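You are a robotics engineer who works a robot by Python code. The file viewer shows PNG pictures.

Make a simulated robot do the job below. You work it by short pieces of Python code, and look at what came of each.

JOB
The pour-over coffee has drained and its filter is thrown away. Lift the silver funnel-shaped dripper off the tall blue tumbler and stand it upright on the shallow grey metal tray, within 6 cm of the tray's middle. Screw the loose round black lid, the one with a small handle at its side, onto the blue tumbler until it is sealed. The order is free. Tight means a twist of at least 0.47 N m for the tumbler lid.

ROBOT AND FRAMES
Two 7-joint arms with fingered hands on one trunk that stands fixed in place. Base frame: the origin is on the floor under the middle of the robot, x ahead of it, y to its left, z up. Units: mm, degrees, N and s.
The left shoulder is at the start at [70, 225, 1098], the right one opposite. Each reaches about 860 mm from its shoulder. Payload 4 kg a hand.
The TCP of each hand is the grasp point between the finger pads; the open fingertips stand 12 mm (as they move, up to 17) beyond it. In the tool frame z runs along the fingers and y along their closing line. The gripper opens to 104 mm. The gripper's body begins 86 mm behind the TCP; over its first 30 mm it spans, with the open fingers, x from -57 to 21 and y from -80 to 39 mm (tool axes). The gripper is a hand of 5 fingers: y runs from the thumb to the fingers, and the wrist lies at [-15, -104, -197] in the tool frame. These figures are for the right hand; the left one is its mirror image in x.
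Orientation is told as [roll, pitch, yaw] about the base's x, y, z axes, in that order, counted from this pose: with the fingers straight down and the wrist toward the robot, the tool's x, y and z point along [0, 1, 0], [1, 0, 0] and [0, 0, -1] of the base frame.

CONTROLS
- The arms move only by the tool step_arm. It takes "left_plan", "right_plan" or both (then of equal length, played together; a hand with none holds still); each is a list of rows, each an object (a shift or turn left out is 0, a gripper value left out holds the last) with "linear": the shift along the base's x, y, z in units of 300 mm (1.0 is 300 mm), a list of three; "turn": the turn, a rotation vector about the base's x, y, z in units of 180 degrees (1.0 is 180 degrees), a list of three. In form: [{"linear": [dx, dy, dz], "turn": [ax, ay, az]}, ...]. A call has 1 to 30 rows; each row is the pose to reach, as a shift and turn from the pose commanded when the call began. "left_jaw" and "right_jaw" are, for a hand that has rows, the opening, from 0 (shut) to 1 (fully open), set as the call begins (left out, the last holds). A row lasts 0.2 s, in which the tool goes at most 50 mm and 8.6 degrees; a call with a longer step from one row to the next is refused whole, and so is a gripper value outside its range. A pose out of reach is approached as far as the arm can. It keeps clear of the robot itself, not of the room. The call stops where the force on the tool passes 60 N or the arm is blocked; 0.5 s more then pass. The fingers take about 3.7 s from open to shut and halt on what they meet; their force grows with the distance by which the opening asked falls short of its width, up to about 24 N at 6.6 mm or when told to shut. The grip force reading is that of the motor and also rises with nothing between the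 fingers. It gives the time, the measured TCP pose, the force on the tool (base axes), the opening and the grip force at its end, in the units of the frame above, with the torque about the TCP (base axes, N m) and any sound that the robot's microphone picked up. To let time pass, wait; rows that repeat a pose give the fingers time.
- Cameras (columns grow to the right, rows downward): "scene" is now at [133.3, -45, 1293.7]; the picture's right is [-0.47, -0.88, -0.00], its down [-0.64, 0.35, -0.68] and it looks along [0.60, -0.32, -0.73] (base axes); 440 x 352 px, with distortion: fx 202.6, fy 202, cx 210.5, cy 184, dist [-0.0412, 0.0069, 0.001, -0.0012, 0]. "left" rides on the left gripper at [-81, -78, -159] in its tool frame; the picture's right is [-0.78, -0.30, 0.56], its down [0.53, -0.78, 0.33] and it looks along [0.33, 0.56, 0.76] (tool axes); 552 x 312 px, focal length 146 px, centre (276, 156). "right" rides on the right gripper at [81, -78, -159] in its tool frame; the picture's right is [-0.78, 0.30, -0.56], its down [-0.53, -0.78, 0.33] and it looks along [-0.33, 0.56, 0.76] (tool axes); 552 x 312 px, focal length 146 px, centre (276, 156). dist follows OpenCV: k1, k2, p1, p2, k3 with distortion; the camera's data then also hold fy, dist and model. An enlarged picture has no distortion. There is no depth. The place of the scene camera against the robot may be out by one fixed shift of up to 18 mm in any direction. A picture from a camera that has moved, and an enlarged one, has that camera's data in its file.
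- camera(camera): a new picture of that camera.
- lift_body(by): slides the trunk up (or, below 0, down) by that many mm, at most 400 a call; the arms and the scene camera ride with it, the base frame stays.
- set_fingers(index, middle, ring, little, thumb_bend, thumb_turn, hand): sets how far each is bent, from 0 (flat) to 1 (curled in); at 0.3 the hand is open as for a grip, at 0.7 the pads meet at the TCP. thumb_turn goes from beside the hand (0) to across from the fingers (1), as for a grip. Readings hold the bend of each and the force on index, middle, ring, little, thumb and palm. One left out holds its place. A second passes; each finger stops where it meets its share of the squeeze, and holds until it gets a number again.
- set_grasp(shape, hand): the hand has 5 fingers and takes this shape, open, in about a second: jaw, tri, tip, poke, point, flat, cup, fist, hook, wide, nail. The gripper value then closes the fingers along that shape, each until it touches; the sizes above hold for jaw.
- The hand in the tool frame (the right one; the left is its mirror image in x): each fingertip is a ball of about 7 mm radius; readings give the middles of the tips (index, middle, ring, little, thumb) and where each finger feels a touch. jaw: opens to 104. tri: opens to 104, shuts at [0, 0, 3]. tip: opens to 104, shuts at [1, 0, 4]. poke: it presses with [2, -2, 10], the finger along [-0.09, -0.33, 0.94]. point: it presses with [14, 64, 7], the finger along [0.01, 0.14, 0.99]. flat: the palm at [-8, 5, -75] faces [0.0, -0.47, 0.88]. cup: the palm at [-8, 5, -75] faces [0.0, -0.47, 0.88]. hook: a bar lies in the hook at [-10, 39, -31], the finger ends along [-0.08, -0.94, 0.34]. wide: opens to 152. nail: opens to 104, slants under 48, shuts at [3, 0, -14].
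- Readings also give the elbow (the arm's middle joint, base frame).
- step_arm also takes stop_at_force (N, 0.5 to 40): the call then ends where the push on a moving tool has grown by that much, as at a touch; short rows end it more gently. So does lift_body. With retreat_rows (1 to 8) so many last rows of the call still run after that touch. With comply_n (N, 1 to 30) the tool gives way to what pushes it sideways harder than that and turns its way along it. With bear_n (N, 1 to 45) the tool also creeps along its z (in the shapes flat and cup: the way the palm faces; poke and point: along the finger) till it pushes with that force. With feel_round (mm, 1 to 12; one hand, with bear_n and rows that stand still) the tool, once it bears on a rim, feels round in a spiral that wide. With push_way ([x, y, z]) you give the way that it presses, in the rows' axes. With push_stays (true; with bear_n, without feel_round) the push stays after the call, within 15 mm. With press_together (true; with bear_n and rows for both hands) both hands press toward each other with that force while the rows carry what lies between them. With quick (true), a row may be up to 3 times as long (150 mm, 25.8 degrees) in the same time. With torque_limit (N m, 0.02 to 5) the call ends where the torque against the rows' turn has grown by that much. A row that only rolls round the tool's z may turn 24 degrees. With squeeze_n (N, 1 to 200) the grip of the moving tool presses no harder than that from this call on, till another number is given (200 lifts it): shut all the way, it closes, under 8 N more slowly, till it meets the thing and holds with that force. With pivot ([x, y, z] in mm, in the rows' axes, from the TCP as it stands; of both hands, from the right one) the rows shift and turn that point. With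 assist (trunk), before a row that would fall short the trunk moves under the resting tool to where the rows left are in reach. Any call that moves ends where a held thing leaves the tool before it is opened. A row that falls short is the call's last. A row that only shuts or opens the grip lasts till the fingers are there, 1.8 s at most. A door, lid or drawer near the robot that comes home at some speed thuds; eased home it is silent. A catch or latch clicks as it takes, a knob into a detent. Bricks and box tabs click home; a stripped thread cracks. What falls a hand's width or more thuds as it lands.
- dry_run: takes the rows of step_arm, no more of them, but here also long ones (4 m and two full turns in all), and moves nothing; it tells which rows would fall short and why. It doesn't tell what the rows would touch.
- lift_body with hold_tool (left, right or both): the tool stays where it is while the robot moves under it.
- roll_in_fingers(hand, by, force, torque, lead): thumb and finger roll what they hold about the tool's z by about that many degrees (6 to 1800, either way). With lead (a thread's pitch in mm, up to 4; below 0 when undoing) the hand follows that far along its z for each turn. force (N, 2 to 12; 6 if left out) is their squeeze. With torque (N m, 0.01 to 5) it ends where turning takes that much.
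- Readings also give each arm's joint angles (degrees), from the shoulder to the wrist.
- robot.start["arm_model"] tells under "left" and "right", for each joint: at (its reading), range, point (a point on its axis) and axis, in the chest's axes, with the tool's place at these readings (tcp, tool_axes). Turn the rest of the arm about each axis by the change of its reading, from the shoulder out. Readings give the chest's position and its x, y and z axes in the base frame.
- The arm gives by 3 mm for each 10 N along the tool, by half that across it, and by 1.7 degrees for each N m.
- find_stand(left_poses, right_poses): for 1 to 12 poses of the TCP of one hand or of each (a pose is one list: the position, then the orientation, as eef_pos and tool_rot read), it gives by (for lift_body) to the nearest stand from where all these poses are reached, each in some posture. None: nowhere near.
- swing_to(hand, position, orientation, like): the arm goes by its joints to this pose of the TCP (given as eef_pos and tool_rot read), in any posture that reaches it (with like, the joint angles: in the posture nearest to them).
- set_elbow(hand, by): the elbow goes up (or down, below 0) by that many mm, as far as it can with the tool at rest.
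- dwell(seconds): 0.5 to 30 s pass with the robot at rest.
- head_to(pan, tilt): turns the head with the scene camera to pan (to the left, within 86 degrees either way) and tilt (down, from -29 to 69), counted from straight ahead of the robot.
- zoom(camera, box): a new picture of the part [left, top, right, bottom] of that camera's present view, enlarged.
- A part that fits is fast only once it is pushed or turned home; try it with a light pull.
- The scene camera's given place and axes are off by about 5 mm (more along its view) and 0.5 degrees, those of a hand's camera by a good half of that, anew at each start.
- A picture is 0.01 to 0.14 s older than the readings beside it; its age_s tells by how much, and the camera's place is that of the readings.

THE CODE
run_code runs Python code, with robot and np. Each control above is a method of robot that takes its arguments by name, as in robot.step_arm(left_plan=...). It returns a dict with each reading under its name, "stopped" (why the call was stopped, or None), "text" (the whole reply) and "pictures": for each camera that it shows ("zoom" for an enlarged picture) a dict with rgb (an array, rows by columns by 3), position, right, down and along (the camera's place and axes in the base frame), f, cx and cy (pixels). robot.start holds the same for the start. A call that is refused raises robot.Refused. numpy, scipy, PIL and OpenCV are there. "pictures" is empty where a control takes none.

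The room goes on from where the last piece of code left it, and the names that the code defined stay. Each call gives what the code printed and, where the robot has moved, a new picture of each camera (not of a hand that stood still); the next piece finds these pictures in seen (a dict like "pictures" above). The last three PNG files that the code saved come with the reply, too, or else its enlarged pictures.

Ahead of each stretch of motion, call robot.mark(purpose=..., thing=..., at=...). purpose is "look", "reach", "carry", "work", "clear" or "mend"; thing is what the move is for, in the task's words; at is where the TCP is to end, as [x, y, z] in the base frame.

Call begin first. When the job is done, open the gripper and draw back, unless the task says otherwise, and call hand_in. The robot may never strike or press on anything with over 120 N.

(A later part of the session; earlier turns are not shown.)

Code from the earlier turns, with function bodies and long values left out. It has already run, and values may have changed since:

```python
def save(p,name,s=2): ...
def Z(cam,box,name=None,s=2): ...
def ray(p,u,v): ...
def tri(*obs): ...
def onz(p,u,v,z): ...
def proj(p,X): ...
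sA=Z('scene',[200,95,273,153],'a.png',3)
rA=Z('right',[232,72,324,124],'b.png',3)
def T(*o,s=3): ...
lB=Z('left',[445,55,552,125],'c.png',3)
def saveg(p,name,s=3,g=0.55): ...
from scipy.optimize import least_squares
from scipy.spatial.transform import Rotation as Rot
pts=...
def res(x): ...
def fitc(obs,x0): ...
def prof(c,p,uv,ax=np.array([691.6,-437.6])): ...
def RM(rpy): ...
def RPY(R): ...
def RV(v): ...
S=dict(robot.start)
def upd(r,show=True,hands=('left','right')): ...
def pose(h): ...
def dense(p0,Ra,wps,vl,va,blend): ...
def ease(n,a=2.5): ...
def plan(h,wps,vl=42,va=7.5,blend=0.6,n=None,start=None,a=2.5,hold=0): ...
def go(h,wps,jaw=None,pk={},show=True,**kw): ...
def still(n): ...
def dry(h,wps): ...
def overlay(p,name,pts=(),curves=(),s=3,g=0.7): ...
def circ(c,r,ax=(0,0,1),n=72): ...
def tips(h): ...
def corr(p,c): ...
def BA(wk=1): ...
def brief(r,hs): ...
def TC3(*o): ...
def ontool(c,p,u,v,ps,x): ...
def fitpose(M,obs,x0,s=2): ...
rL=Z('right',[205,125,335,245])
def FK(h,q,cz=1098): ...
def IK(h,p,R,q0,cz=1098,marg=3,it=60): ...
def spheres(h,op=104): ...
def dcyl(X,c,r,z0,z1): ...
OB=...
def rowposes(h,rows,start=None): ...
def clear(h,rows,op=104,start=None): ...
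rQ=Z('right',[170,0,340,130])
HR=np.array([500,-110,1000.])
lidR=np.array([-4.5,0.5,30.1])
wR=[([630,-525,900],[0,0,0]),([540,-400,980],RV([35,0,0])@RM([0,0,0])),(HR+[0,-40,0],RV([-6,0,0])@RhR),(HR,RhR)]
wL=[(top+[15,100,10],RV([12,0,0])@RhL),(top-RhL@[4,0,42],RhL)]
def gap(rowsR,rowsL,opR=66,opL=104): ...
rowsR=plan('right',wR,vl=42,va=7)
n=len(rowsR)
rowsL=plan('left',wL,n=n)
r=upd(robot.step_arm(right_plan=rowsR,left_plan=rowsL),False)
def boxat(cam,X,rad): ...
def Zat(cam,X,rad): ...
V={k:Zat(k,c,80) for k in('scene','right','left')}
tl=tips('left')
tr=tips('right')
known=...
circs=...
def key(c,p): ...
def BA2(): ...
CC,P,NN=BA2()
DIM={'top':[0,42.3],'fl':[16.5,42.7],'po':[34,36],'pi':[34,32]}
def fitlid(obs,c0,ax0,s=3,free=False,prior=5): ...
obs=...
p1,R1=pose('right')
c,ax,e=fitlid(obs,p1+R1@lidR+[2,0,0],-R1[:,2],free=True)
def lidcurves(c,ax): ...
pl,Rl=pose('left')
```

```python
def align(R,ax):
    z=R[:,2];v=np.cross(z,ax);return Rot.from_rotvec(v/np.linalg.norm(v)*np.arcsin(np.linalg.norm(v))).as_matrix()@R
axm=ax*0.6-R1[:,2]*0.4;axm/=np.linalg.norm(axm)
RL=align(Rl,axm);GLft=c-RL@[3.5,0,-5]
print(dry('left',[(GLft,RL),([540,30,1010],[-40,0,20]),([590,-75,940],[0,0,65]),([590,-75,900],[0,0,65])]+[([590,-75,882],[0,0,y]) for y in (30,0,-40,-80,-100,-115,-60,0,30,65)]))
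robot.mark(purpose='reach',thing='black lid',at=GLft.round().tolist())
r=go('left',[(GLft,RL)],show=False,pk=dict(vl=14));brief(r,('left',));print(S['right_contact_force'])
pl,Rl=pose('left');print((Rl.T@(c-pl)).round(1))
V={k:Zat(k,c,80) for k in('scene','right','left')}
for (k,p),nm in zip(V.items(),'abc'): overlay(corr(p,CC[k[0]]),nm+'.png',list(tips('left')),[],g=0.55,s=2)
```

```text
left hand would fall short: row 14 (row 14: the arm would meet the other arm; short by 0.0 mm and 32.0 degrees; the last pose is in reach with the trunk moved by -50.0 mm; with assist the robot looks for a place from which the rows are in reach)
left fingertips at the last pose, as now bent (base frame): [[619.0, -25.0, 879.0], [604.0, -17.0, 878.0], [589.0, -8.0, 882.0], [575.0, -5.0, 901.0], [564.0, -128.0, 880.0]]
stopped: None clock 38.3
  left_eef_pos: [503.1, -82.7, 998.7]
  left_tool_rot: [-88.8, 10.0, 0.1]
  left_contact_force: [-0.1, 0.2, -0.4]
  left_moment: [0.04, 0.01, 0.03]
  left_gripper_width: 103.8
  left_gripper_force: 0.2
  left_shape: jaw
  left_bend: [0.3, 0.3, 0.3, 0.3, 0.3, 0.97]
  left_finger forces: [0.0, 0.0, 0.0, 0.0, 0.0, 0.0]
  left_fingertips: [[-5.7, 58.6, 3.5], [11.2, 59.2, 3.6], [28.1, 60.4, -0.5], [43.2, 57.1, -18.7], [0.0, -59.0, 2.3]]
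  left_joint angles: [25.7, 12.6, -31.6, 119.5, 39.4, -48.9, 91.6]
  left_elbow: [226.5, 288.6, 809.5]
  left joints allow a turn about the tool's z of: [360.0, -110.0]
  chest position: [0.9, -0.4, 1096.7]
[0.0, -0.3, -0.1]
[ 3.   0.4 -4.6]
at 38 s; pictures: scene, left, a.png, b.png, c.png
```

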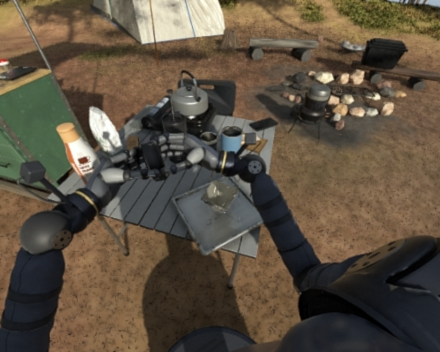

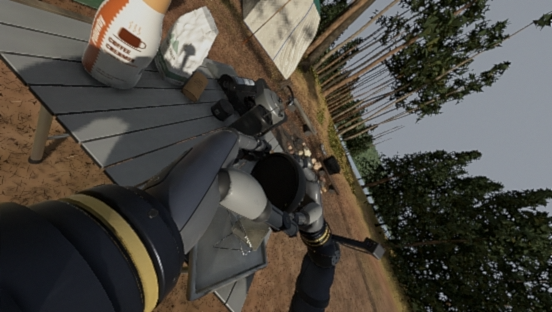

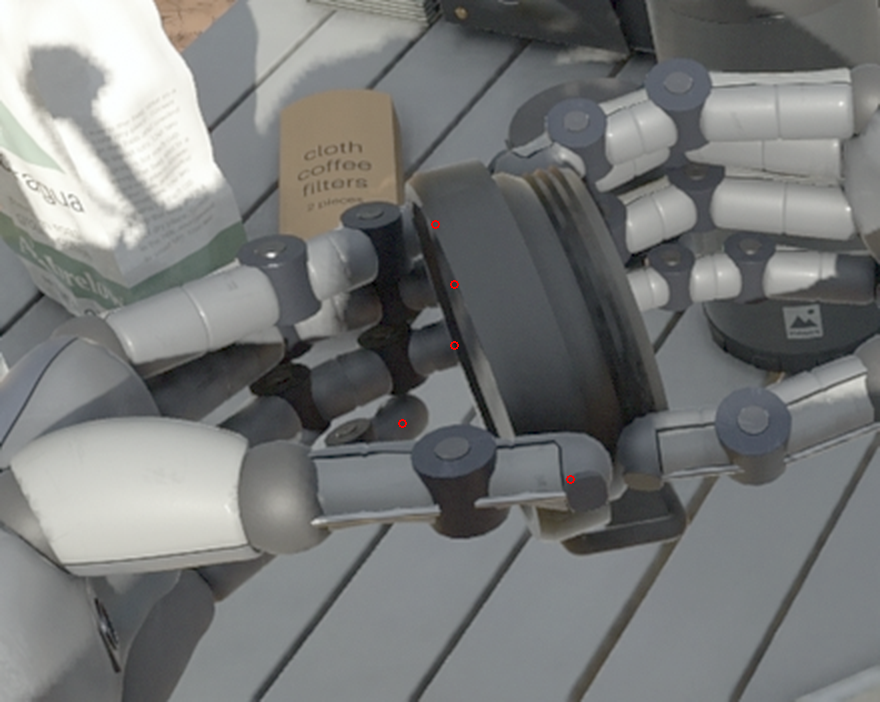

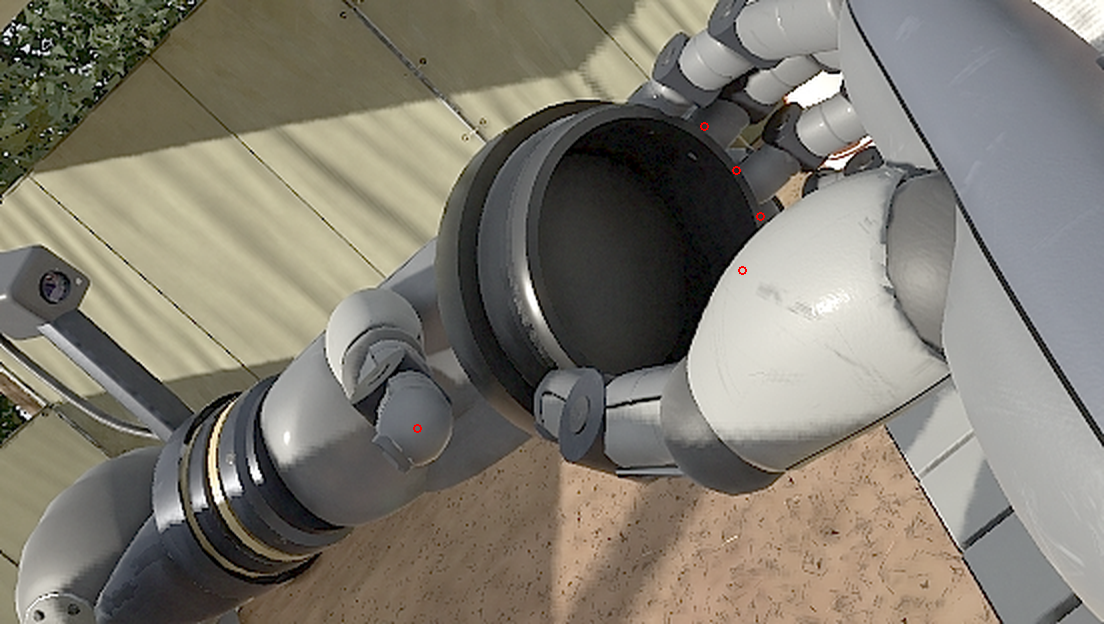

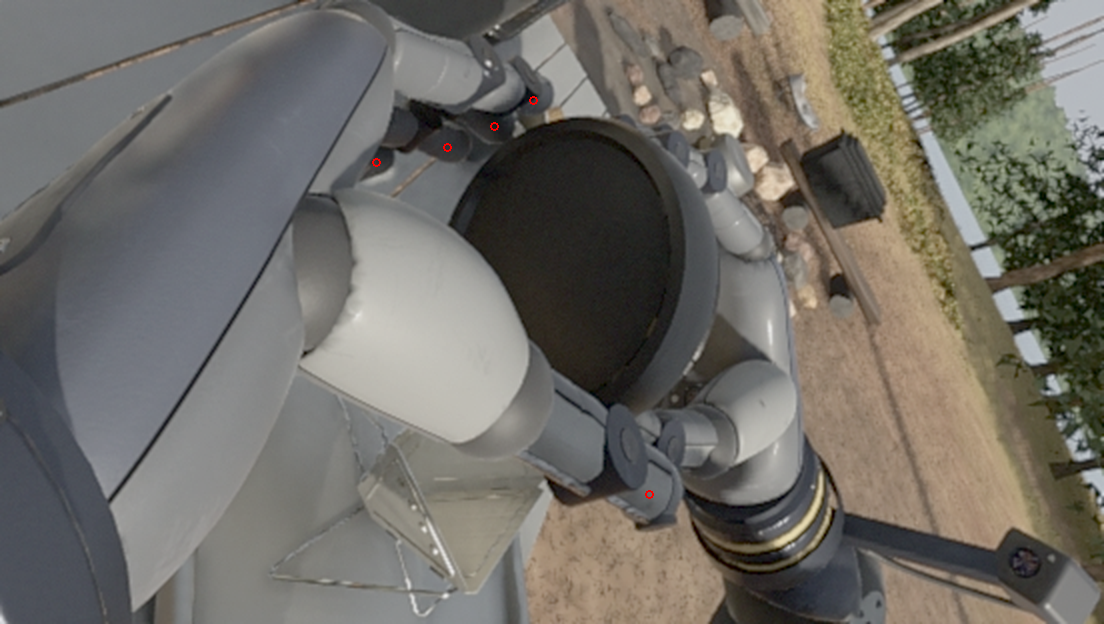

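```python
r=upd(robot.step_arm(left_plan=still(2),left_jaw=0.6,squeeze_n=18),False);brief(r,('left','right'))
V={k:Zat(k,c,80) for k in('scene','right','left')}
for (k,p),nm in zip(V.items(),'abc'): overlay(corr(p,CC[k[0]]),nm+'.png',list(tips('left')),[],g=0.55,s=2)
```

```text
stopped: None clock 39.6
  left_eef_pos: [502.8, -82.7, 999.2]
  left_tool_rot: [-88.9, 9.9, 0.1]
  left_contact_force: [1.3, 0.0, -0.7]
  left_mean force: [0.28, -0.24, 0.05]
  left_moment: [-0.03, -0.04, 0.0]
  left_gripper_width: 81.6
  left_gripper_force: 17.8
  left_shape: jaw
  left_bend: [0.39, 0.38, 0.43, 0.44, 0.39, 0.99]
  left_finger forces: [9.1, 4.9, 2.0, 0.0, 16.0, 0.0]
  left_fingertips: [[-6.1, 47.4, 3.8], [10.7, 47.3, 3.4], [28.6, 43.3, -0.2], [41.7, 43.8, -12.3], [-0.1, -47.0, 2.9]]
  left_touch: [[-5.7, 42.5, 3.5], [10.3, 43.8, 3.7], [24.8, 38.7, 0.1], -, [0.5, -41.6, 2.0]]
  left_joint angles: [25.7, 12.5, -31.5, 119.5, 39.5, -48.9, 91.5]
  left_elbow: [226.1, 285.1, 813.8]
  right_eef_pos: [500.2, -109.6, 1000.2]
  right_tool_rot: [90.2, -15.2, -0.1]
  right_contact_force: [-0.3, 0.5, 0.3]
  right_mean force: [-0.32, 0.26, -0.5]
  right_moment: [-0.03, 0.03, 0.01]
  right_gripper_width: 62.0
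  right_gripper_force: 15.9
  right_shape: wide
  right_bend: [0.46, 0.45, 0.49, 0.5, 0.47, 1.0]
  right_finger forces: [7.4, 5.4, 2.5, 0.0, 14.7, 0.0]
  right_fingertips: [[5.2, 38.2, 4.3], [-11.2, 40.4, 3.7], [-27.7, 34.2, 1.1], [-43.8, 36.3, -12.5], [-0.4, -38.6, 3.5]]
  right_touch: [[3.7, 34.0, 4.2], [-9.7, 34.0, 4.3], [-23.7, 32.2, -0.6], -, [-1.2, -32.3, 3.0]]
  right_joint angles: [9.5, 18.3, 3.0, 116.6, 91.9, -50.3, 27.0]
  right_elbow: [141.1, -329.4, 793.6]
  left joints allow a turn about the tool's z of: [360.0, -110.0]
  chest position: [0.9, -0.5, 1096.8]
at 40 s; pictures: scene, left, a.png, b.png, c.png
```

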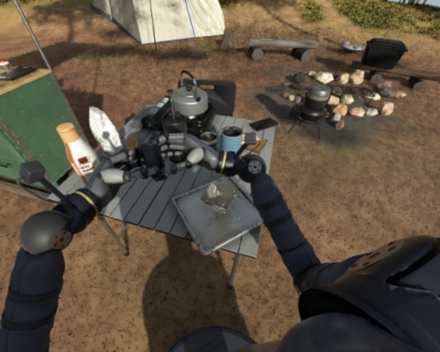

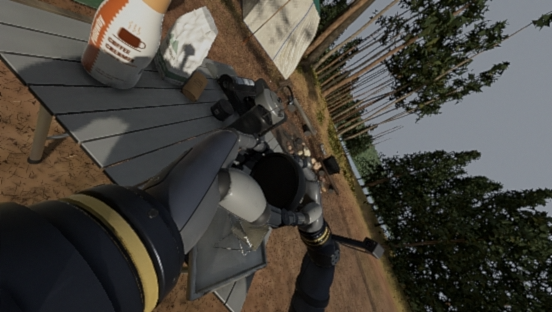

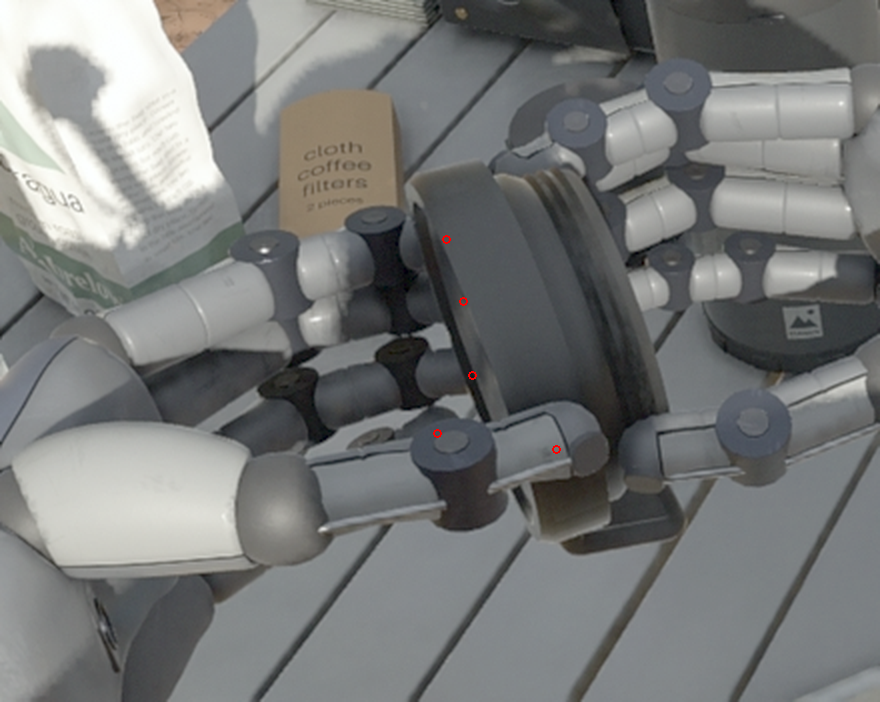

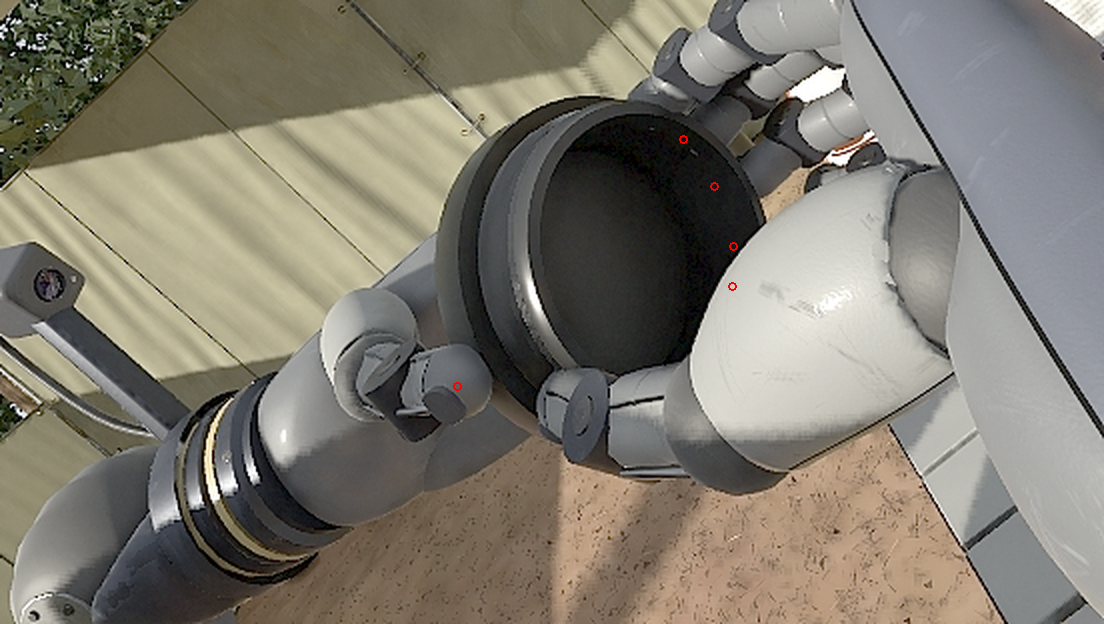

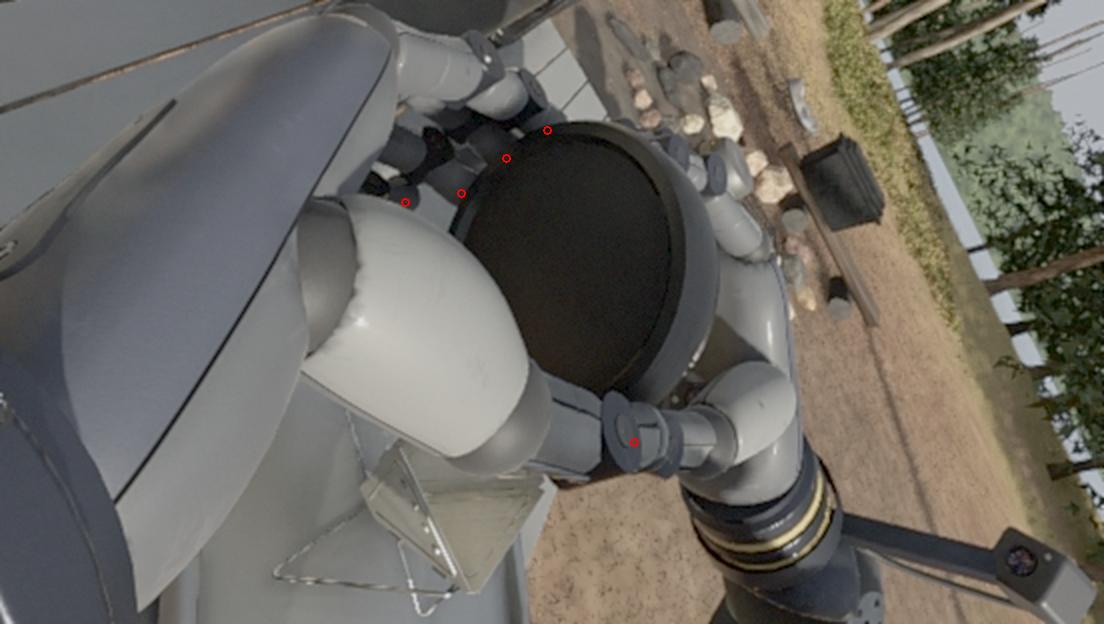

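```python
p1,R1=pose('right')
robot.mark(purpose='clear',thing='black lid',at=(p1+[0,-45,0]).round().tolist())
r=upd(robot.step_arm(right_plan=still(1),right_jaw=0.56),False);print(S['right_gripper_width'],S['right_finger forces'],S['left_finger forces'])
r=go('right',[(p1+[0,-45,0],None)],jaw=0.76,show=False,pk=dict(vl=25));brief(r,('left','right'))
V={k:Zat(k,c,80) for k in('scene','right','left')};plV=pose('left')
for (k,p),nm in zip(V.items(),'abc'): saveg(p,nm+'.png',3,0.5)
TU=np.array([682,-435.6]);OB['tum']=(TU,42,700,869)
RT=RM([82,0,-55]);dT=np.array([np.cos(np.radians(35)),np.sin(np.radians(35)),0]);GT=np.r_[TU,791]+dT*4
WS=np.array([590,-75.])
wR=[([505,-330,960],RV([0,0,-25])@RM([88,-6,0])),(GT-dT*135+[0,0,45],RT),(GT-dT*75+[0,0,6],RT)]
wL=[([530,20,990],[-55,5,15]),([590,85,940],[0,0,55])]
rowsR=plan('right',wR);n=max(len(rowsR),len(plan('left',wL)));rowsR=plan('right',wR,n=n);rowsL=plan('left',wL,n=n);print(n)
clear('right',rowsR,op=115);clear('left',rowsL);print(gap(rowsR,rowsL,115,82))
print(robot.dry_run(right_plan=rowsR,left_plan=rowsL)['text'])
```

```text
87.1 [0.1, 0.0, 0.0, 0.0, 0.0, 0.1] [9.2, 4.9, 2.3, 0.1, 16.3, 0.0]
stopped: None clock 42.2
  left_eef_pos: [503.0, -82.6, 998.9]
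  left_tool_rot: [-88.9, 10.0, 0.1]
  left_contact_force: [0.0, -1.1, 0.1]
  left_moment: [-0.01, -0.01, 0.03]
  left_gripper_width: 81.6
  left_gripper_force: 17.7
  left_shape: jaw
  left_bend: [0.39, 0.38, 0.43, 0.44, 0.39, 0.99]
  left_finger forces: [9.4, 5.4, 2.2, 0.0, 16.9, 0.1]
  left_fingertips: [[-6.1, 47.4, 3.8], [10.7, 47.3, 3.4], [27.7, 42.7, -0.3], [41.7, 43.8, -12.3], [-0.1, -47.0, 2.9]]
  left_touch: [[-5.4, 43.4, 3.9], [9.8, 44.1, 3.7], [24.5, 37.9, 0.5], -, [0.1, -42.3, 1.9]]
  left_joint angles: [25.7, 12.5, -31.5, 119.5, 39.5, -48.9, 91.5]
  left_elbow: [226.1, 285.1, 813.8]
  right_eef_pos: [500.3, -155.1, 998.9]
  right_tool_rot: [90.0, -15.2, -0.1]
  right_contact_force: [0.1, -0.3, 0.5]
  right_moment: [0.02, -0.03, -0.01]
  right_gripper_width: 114.1
  right_gripper_force: 0.1
  right_shape: wide
  right_bend: [0.28, 0.27, 0.26, 0.22, 0.11, 0.97]
  right_finger forces: [0.0, 0.1, 0.1, 0.0, 0.0, 0.0]
  right_fingertips: [[6.4, 60.5, 2.0], [-11.0, 66.0, 0.6], [-28.5, 65.3, -2.8], [-42.9, 62.8, -23.4], [-0.3, -65.5, -1.8]]
  right_joint angles: [8.7, 21.4, 9.0, 114.0, 99.2, -54.3, 23.6]
  right_elbow: [135.9, -348.7, 796.7]
  right joints allow a turn about the tool's z of: [180.0, -170.0]
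  chest position: [1.0, -0.5, 1096.7]
17
tum [209, 194, 173, 153, 128, 108, 90, 71, 56, 48, 49, 60, 75, 75, 59, 47, 43]
table [209, 206, 203, 200, 197, 194, 187, 175, 162, 146, 129, 112, 94, 76, 59, 48, 44]
[64, 93, 136, 181, 226, 269, 304, 332, 359, 386, 414, 442, 468, 480, 478, 467, 464]
every row is in reach
left fingertips at the last pose, as now bent (base frame): [[622.0, 121.0, 937.0], [608.0, 130.0, 937.0], [591.0, 136.0, 941.0], [581.0, 145.0, 954.0], [563.0, 46.0, 937.0]]
right fingertips at the last pose, as now bent (base frame): [[660.0, -523.0, 804.0], [660.0, -529.0, 787.0], [655.0, -532.0, 771.0], [636.0, -543.0, 758.0], [584.0, -423.0, 798.0]]
at 42 s; pictures: scene, right, a.png, b.png, c.png
```

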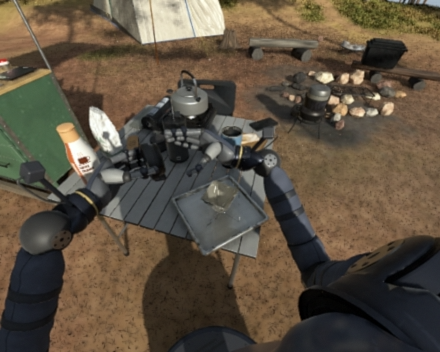

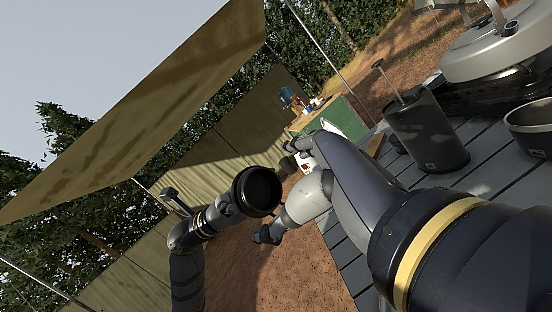

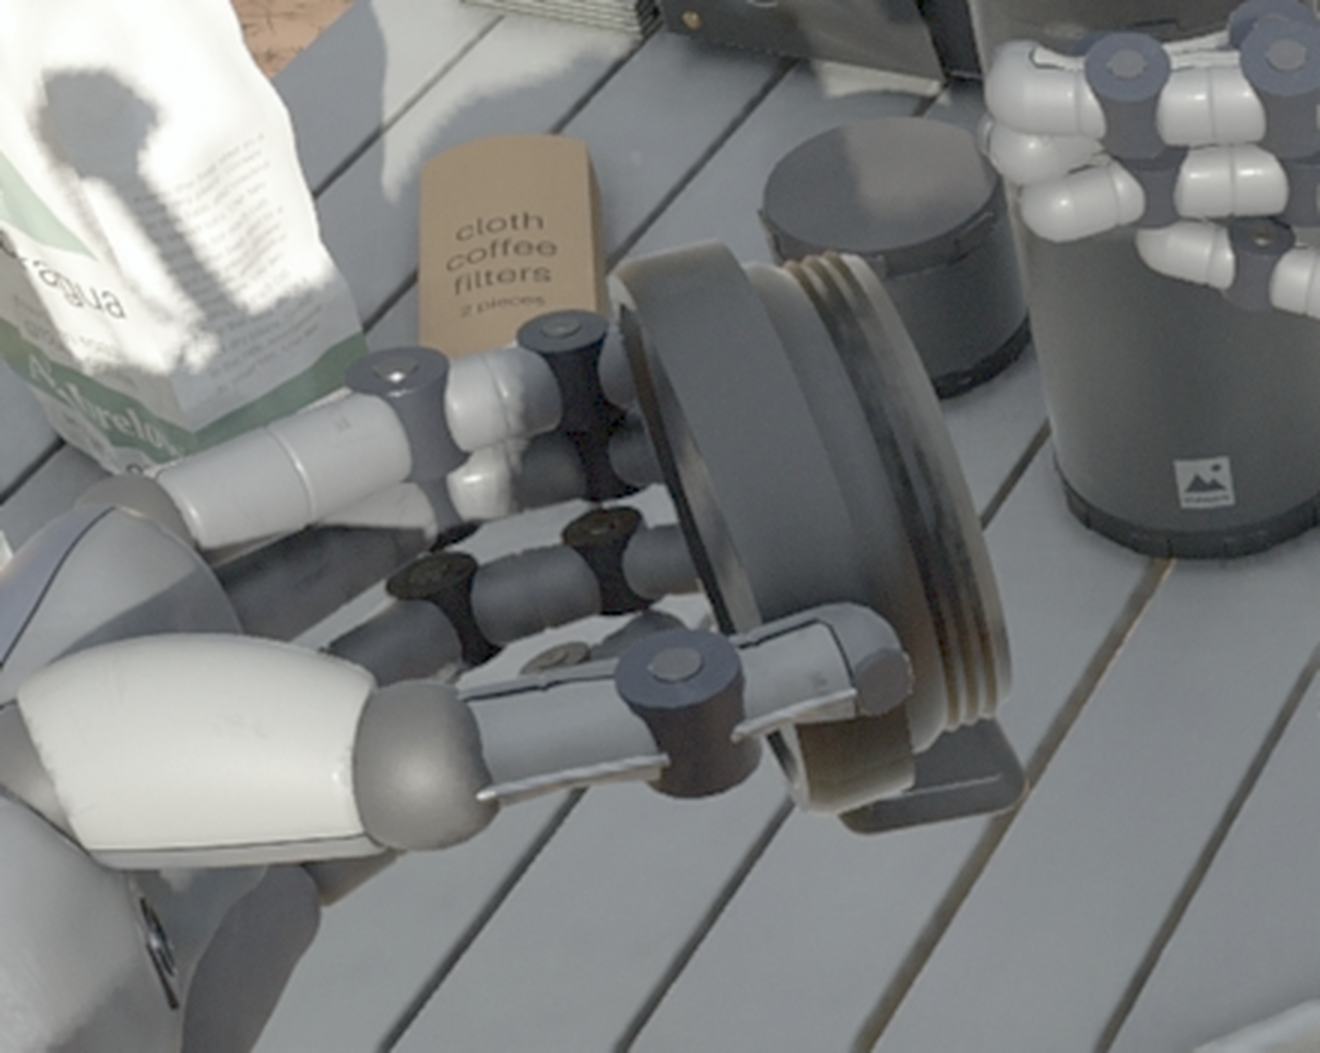

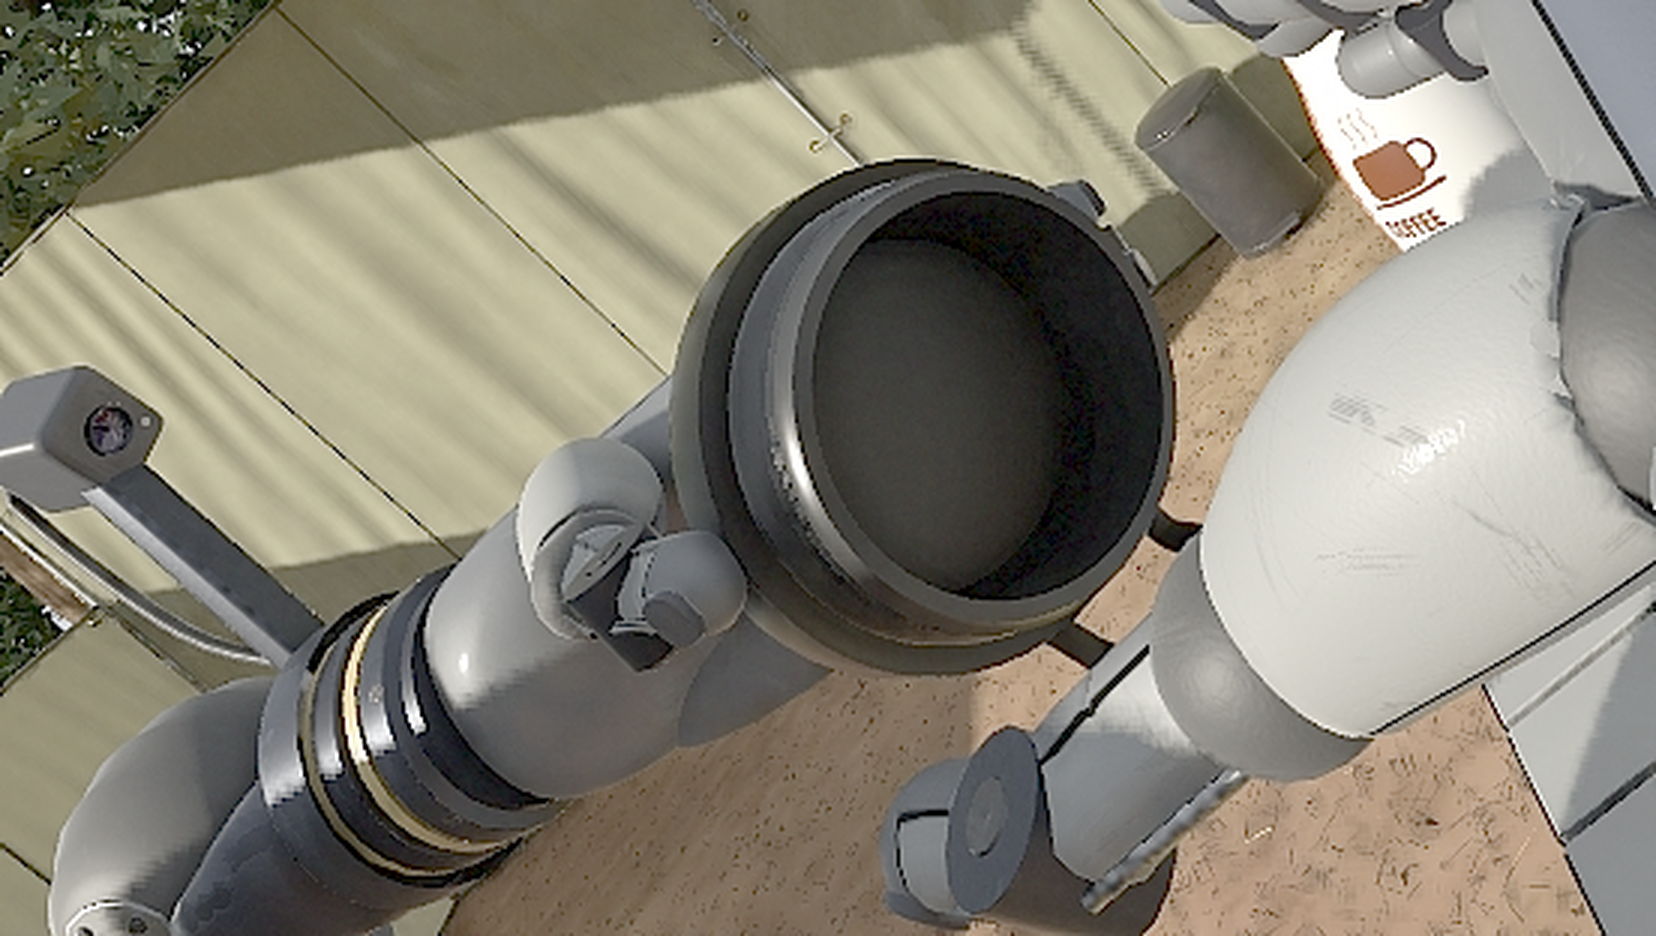

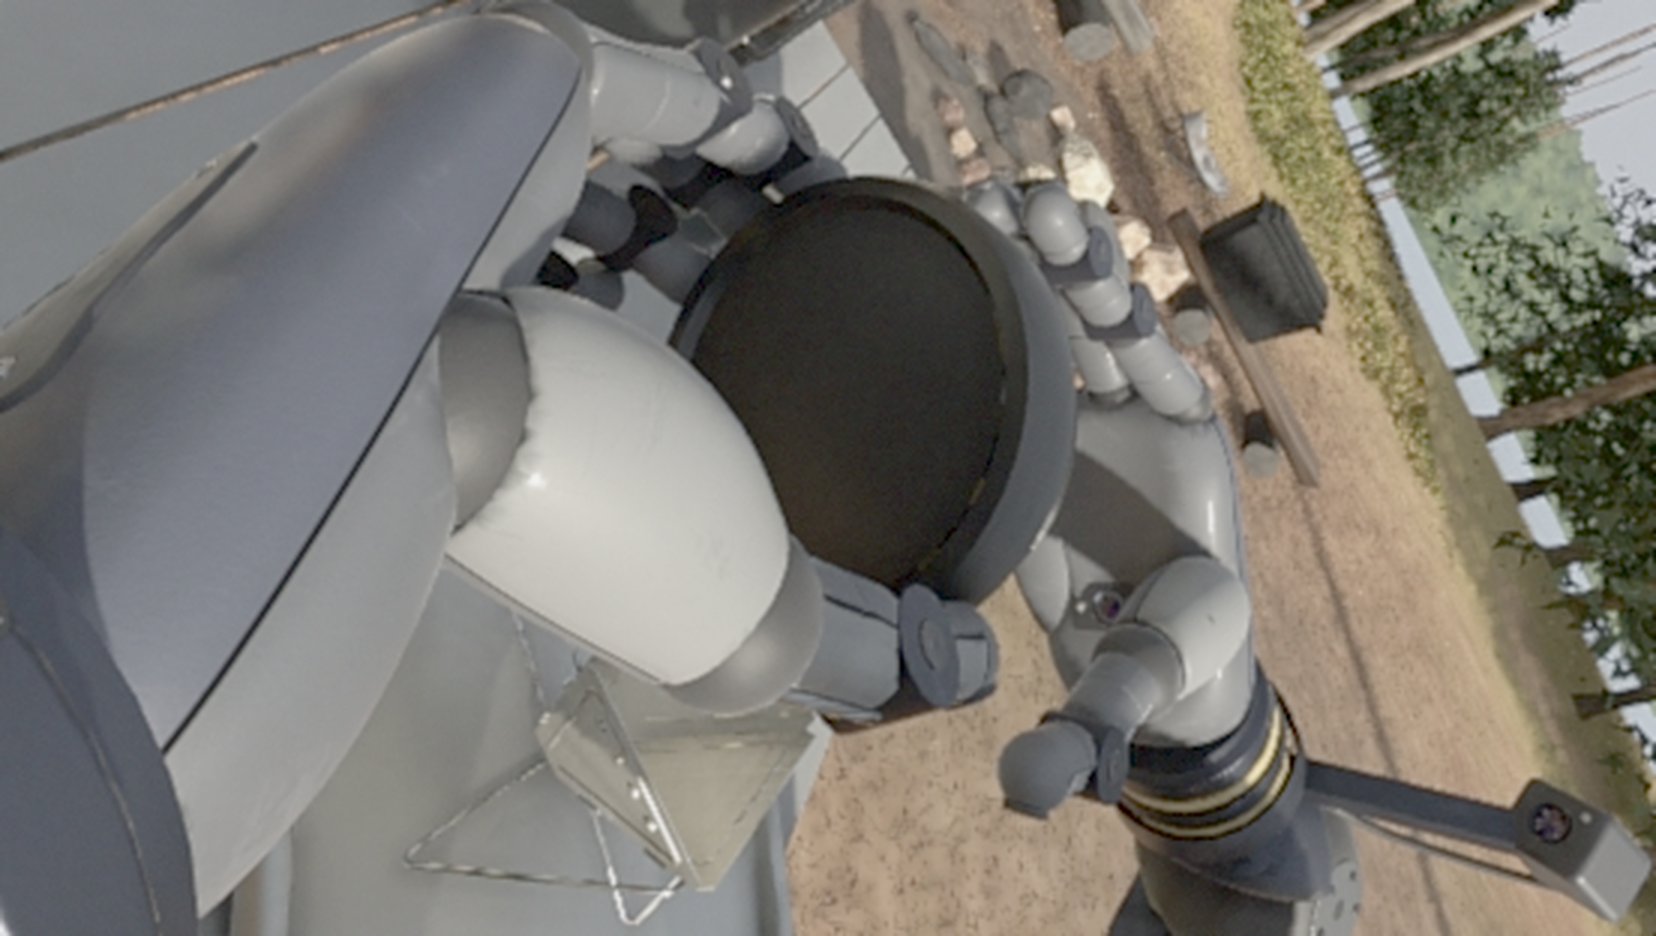

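```python
obs2=[('s',V['scene'],'top',[(615,268),(650,340),(700,450),(755,615),(805,770),(812,810),(785,770),(705,590),(650,430),(612,295)]),
('s',V['scene'],'fl',[(724,243),(760,300),(810,410),(855,530),(913,770)]),
('s',V['scene'],'po',[(868,262),(900,315),(945,410),(985,540),(1010,660)]),
('r',V['right'],'pi',[(812,385),(835,270),(890,210),(975,189),(1070,220),(1135,300),(1163,410),(1135,520),(1070,585),(990,600),(900,567),(835,485)]),
('r',V['right'],'po',[(795,385),(820,260),(975,170),(1085,210),(1150,295),(1176,410),(1148,528),(990,618),(890,583),(820,490)]),
('r',V['right'],'fl',[(699,390),(720,510),(790,615),(930,675),(1020,652),(920,158),(725,275)]),
('r',V['right'],'top',[(668,410),(683,505),(680,340)]),
('l',V['left'],'top',[(672,335),(720,255),(790,195),(860,178),(985,232),(1028,370),(1003,490),(950,575)]),
('l',V['left'],'fl',[(1076,410),(1055,515),(995,590),(1060,325)])]
print(DIM)
for sub in ('srl','sr','sl'):
    c2,ax2,e=fitlid([o for o in obs2 if o[0] in sub],c,ax,free=(sub=='srl'));print(sub,e,(plV[1].T@(c2-plV[0])).round(1),(plV[1].T@ax2).round(3))
robot.mark(purpose='reach',thing='blue tumbler',at=GT.round().tolist())
r=upd(robot.step_arm(right_plan=rowsR,left_plan=rowsL),False);brief(r,('right','left'))
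def tumcurves(c,z0=700): return [circ([c[0],c[1],z0+h],R) for h,R in((15,32.7),(168.4,38.5),(168.4,41.8))]
W={k:Zat(k,np.r_[TU,785],110) for k in('scene','right')}
for (k,p),nm in zip(W.items(),'abc'): overlay(corr(p,CC[k[0]]),nm+'.png',list(tips('right')),tumcurves(TU),s=2)
```

```text
{'top': [0, np.float64(41.8822417633959)], 'fl': [np.float64(14.781358631979396), np.float64(43.23237898494828)], 'po': [np.float64(32.42024405799837), np.float64(36.26833285404307)], 'pi': [np.float64(32.42024405799837), np.float64(33.299061476765345)]}
{'top': [0, np.float64(42.3)], 'fl': [np.float64(16.3), np.float64(42.6)], 'po': [np.float64(34.3), np.float64(35.0)], 'pi': [np.float64(34.3), np.float64(32.3)]}
srl 0.878053482964556 [ 3.3  1.1 -4. ] [-0.    -0.024  1.   ]
sr 0.4812507069642018 [ 3.   0.2 -3.6] [-0.002 -0.014  1.   ]
sl 0.4104248839864032 [ 3.7  3.4 -3. ] [-0.01  -0.016  1.   ]
stopped: None clock 46.0
  left_eef_pos: [588.6, 84.5, 940.5]
  left_tool_rot: [-0.1, -0.3, 55.0]
  left_contact_force: [0.3, 0.7, -0.7]
  left_moment: [-0.02, 0.02, -0.02]
  left_gripper_width: 82.4
  left_gripper_force: 17.7
  left_shape: jaw
  left_bend: [0.39, 0.38, 0.43, 0.44, 0.39, 0.99]
  left_finger forces: [9.1, 5.4, 2.2, 0.0, 16.5, 0.1]
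  left_fingertips: [[-6.1, 47.4, 3.8], [10.7, 47.3, 3.4], [27.7, 42.7, -0.3], [41.7, 43.8, -12.3], [-0.1, -47.0, 2.9]]
  left_touch: [[-6.3, 42.7, 3.9], [9.8, 44.1, 3.9], [25.0, 38.2, 0.0], -, [0.0, -42.4, 2.1]]
  left_joint angles: [91.2, 15.0, -84.8, 85.3, 57.7, -115.1, 116.2]
  left_elbow: [394.1, 290.6, 1107.2]
  right_eef_pos: [624.4, -474.0, 797.2]
  right_tool_rot: [82.1, -0.1, -54.9]
  right_contact_force: [-0.1, 0.1, -0.1]
  right_moment: [-0.04, 0.01, 0.0]
  right_gripper_width: 114.1
  right_gripper_force: 0.0
  right_shape: wide
  right_bend: [0.28, 0.27, 0.26, 0.22, 0.11, 0.97]
  right_finger forces: [0.1, 0.1, 0.1, 0.1, 0.1, 0.0]
  right_fingertips: [[6.4, 60.5, 2.0], [-11.0, 66.0, 0.6], [-28.5, 65.3, -2.8], [-42.9, 62.8, -23.4], [-0.3, -65.5, -1.8]]
  right_joint angles: [8.0, 21.3, 25.4, 78.9, 81.0, -28.0, 19.4]
  right_elbow: [128.6, -352.0, 800.2]
  left joints allow a turn about the tool's z of: [210.0, -80.0]
  right joints allow a turn about the tool's z of: [0.0, 0.0]
  chest position: [0.9, -0.4, 1096.8]
at 46 s; pictures: scene, right, left, a.png, b.png
```

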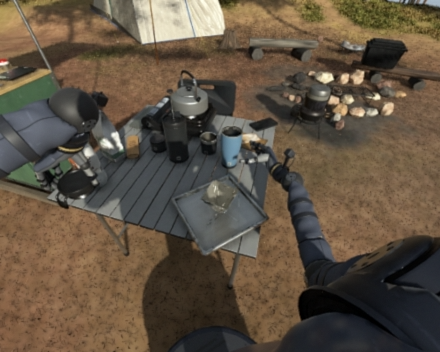

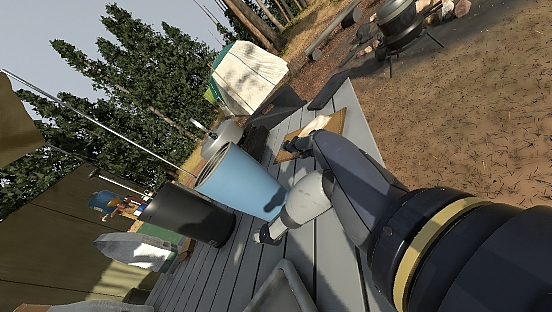

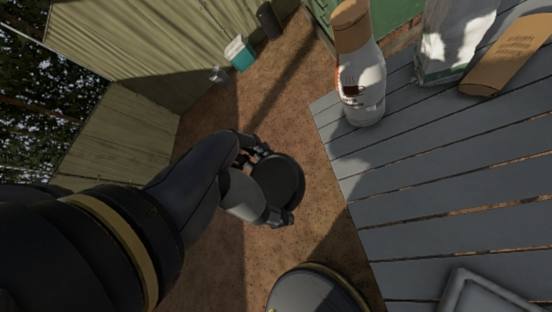

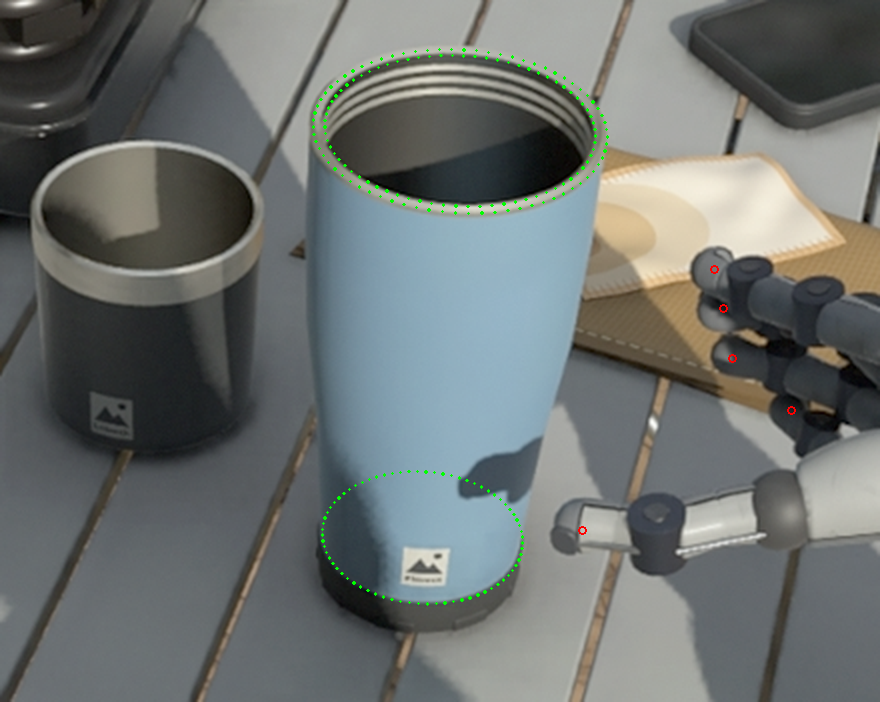

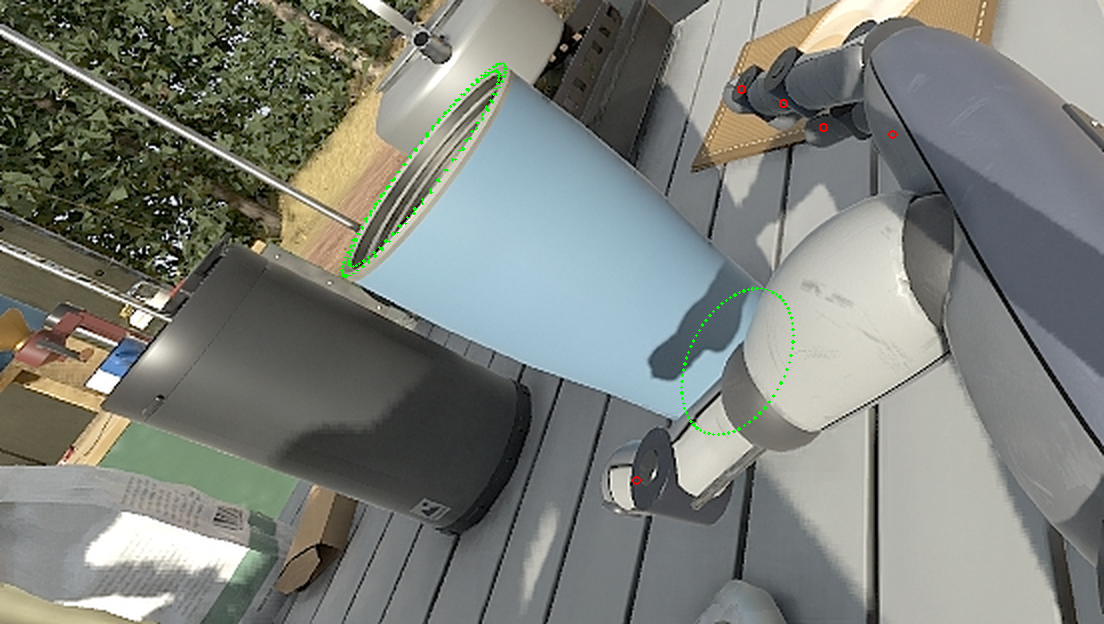

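```python
GT=np.r_[TU,793]+dT*4
r=go('right',[(GT,RT)],jaw=0.68,show=False,pk=dict(vl=22));brief(r,('right',))
p1,R1=pose('right');print('tumbler in tool',(R1.T@(np.r_[TU,p1[2]]-p1)).round(1))
if np.linalg.norm(S['right_contact_force'])<2.5:
    r=upd(robot.step_arm(right_plan=still(3),right_jaw=0.33,squeeze_n=24),False);brief(r,('right',))
W={k:Zat(k,np.r_[TU,785],110) for k in('scene','right')};pT=pose('right')
for (k,p),nm in zip(W.items(),'abc'): overlay(corr(p,CC[k[0]]),nm+'.png',list(tips('right')),tumcurves(TU),s=2)
```

```text
stopped: None clock 47.7
  right_eef_pos: [683.8, -435.0, 792.4]
  right_tool_rot: [82.0, 0.0, -54.9]
  right_contact_force: [0.6, -0.6, -0.2]
  right_moment: [-0.01, 0.0, 0.0]
  right_gripper_width: 103.6
  right_gripper_force: 0.0
  right_shape: wide
  right_bend: [0.31, 0.3, 0.3, 0.31, 0.3, 0.97]
  right_finger forces: [0.0, 0.0, 0.0, 0.1, 0.0, 0.0]
  right_fingertips: [[5.8, 57.9, 3.4], [-10.9, 59.2, 3.8], [-28.0, 59.3, 0.3], [-42.9, 56.9, -19.7], [-0.1, -59.0, 2.2]]
  right_joint angles: [17.0, 18.1, 19.6, 71.0, 76.4, -23.7, 18.7]
  right_elbow: [178.8, -333.8, 806.4]
  right joints allow a turn about the tool's z of: [0.0, 0.0]
  chest position: [1.0, -0.6, 1096.9]
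tumbler in tool [-0.3 -0.5 -1.8]
stopped: None clock 49.2
  right_eef_pos: [683.7, -434.8, 792.8]
  right_tool_rot: [82.0, -0.1, -54.9]
  right_contact_force: [-0.1, 1.0, -0.9]
  right_mean force: [-0.37, 0.47, -0.19]
  right_moment: [-0.06, -0.02, 0.01]
  right_gripper_width: 72.5
  right_gripper_force: 23.9
  right_shape: wide
  right_bend: [0.41, 0.42, 0.44, 0.46, 0.44, 0.99]
  right_finger forces: [11.7, 6.9, 3.6, 0.0, 22.9, 0.0]
  right_fingertips: [[6.4, 44.3, 3.6], [-11.3, 42.8, 4.3], [-27.7, 42.4, -0.3], [-41.6, 41.0, -12.4], [-0.6, -43.0, 3.2]]
  right_touch: [[5.3, 40.2, 4.8], [-11.2, 38.1, 4.0], [-27.4, 37.0, -0.3], -, [1.1, -38.2, 2.9]]
  right_joint angles: [17.0, 18.1, 19.6, 71.1, 76.3, -23.7, 18.7]
  right_elbow: [178.8, -333.8, 806.4]
  right joints allow a turn about the tool's z of: [0.0, 0.0]
  chest position: [0.9, -0.4, 1096.9]
at 49 s; pictures: scene, right, a.png, b.png
```

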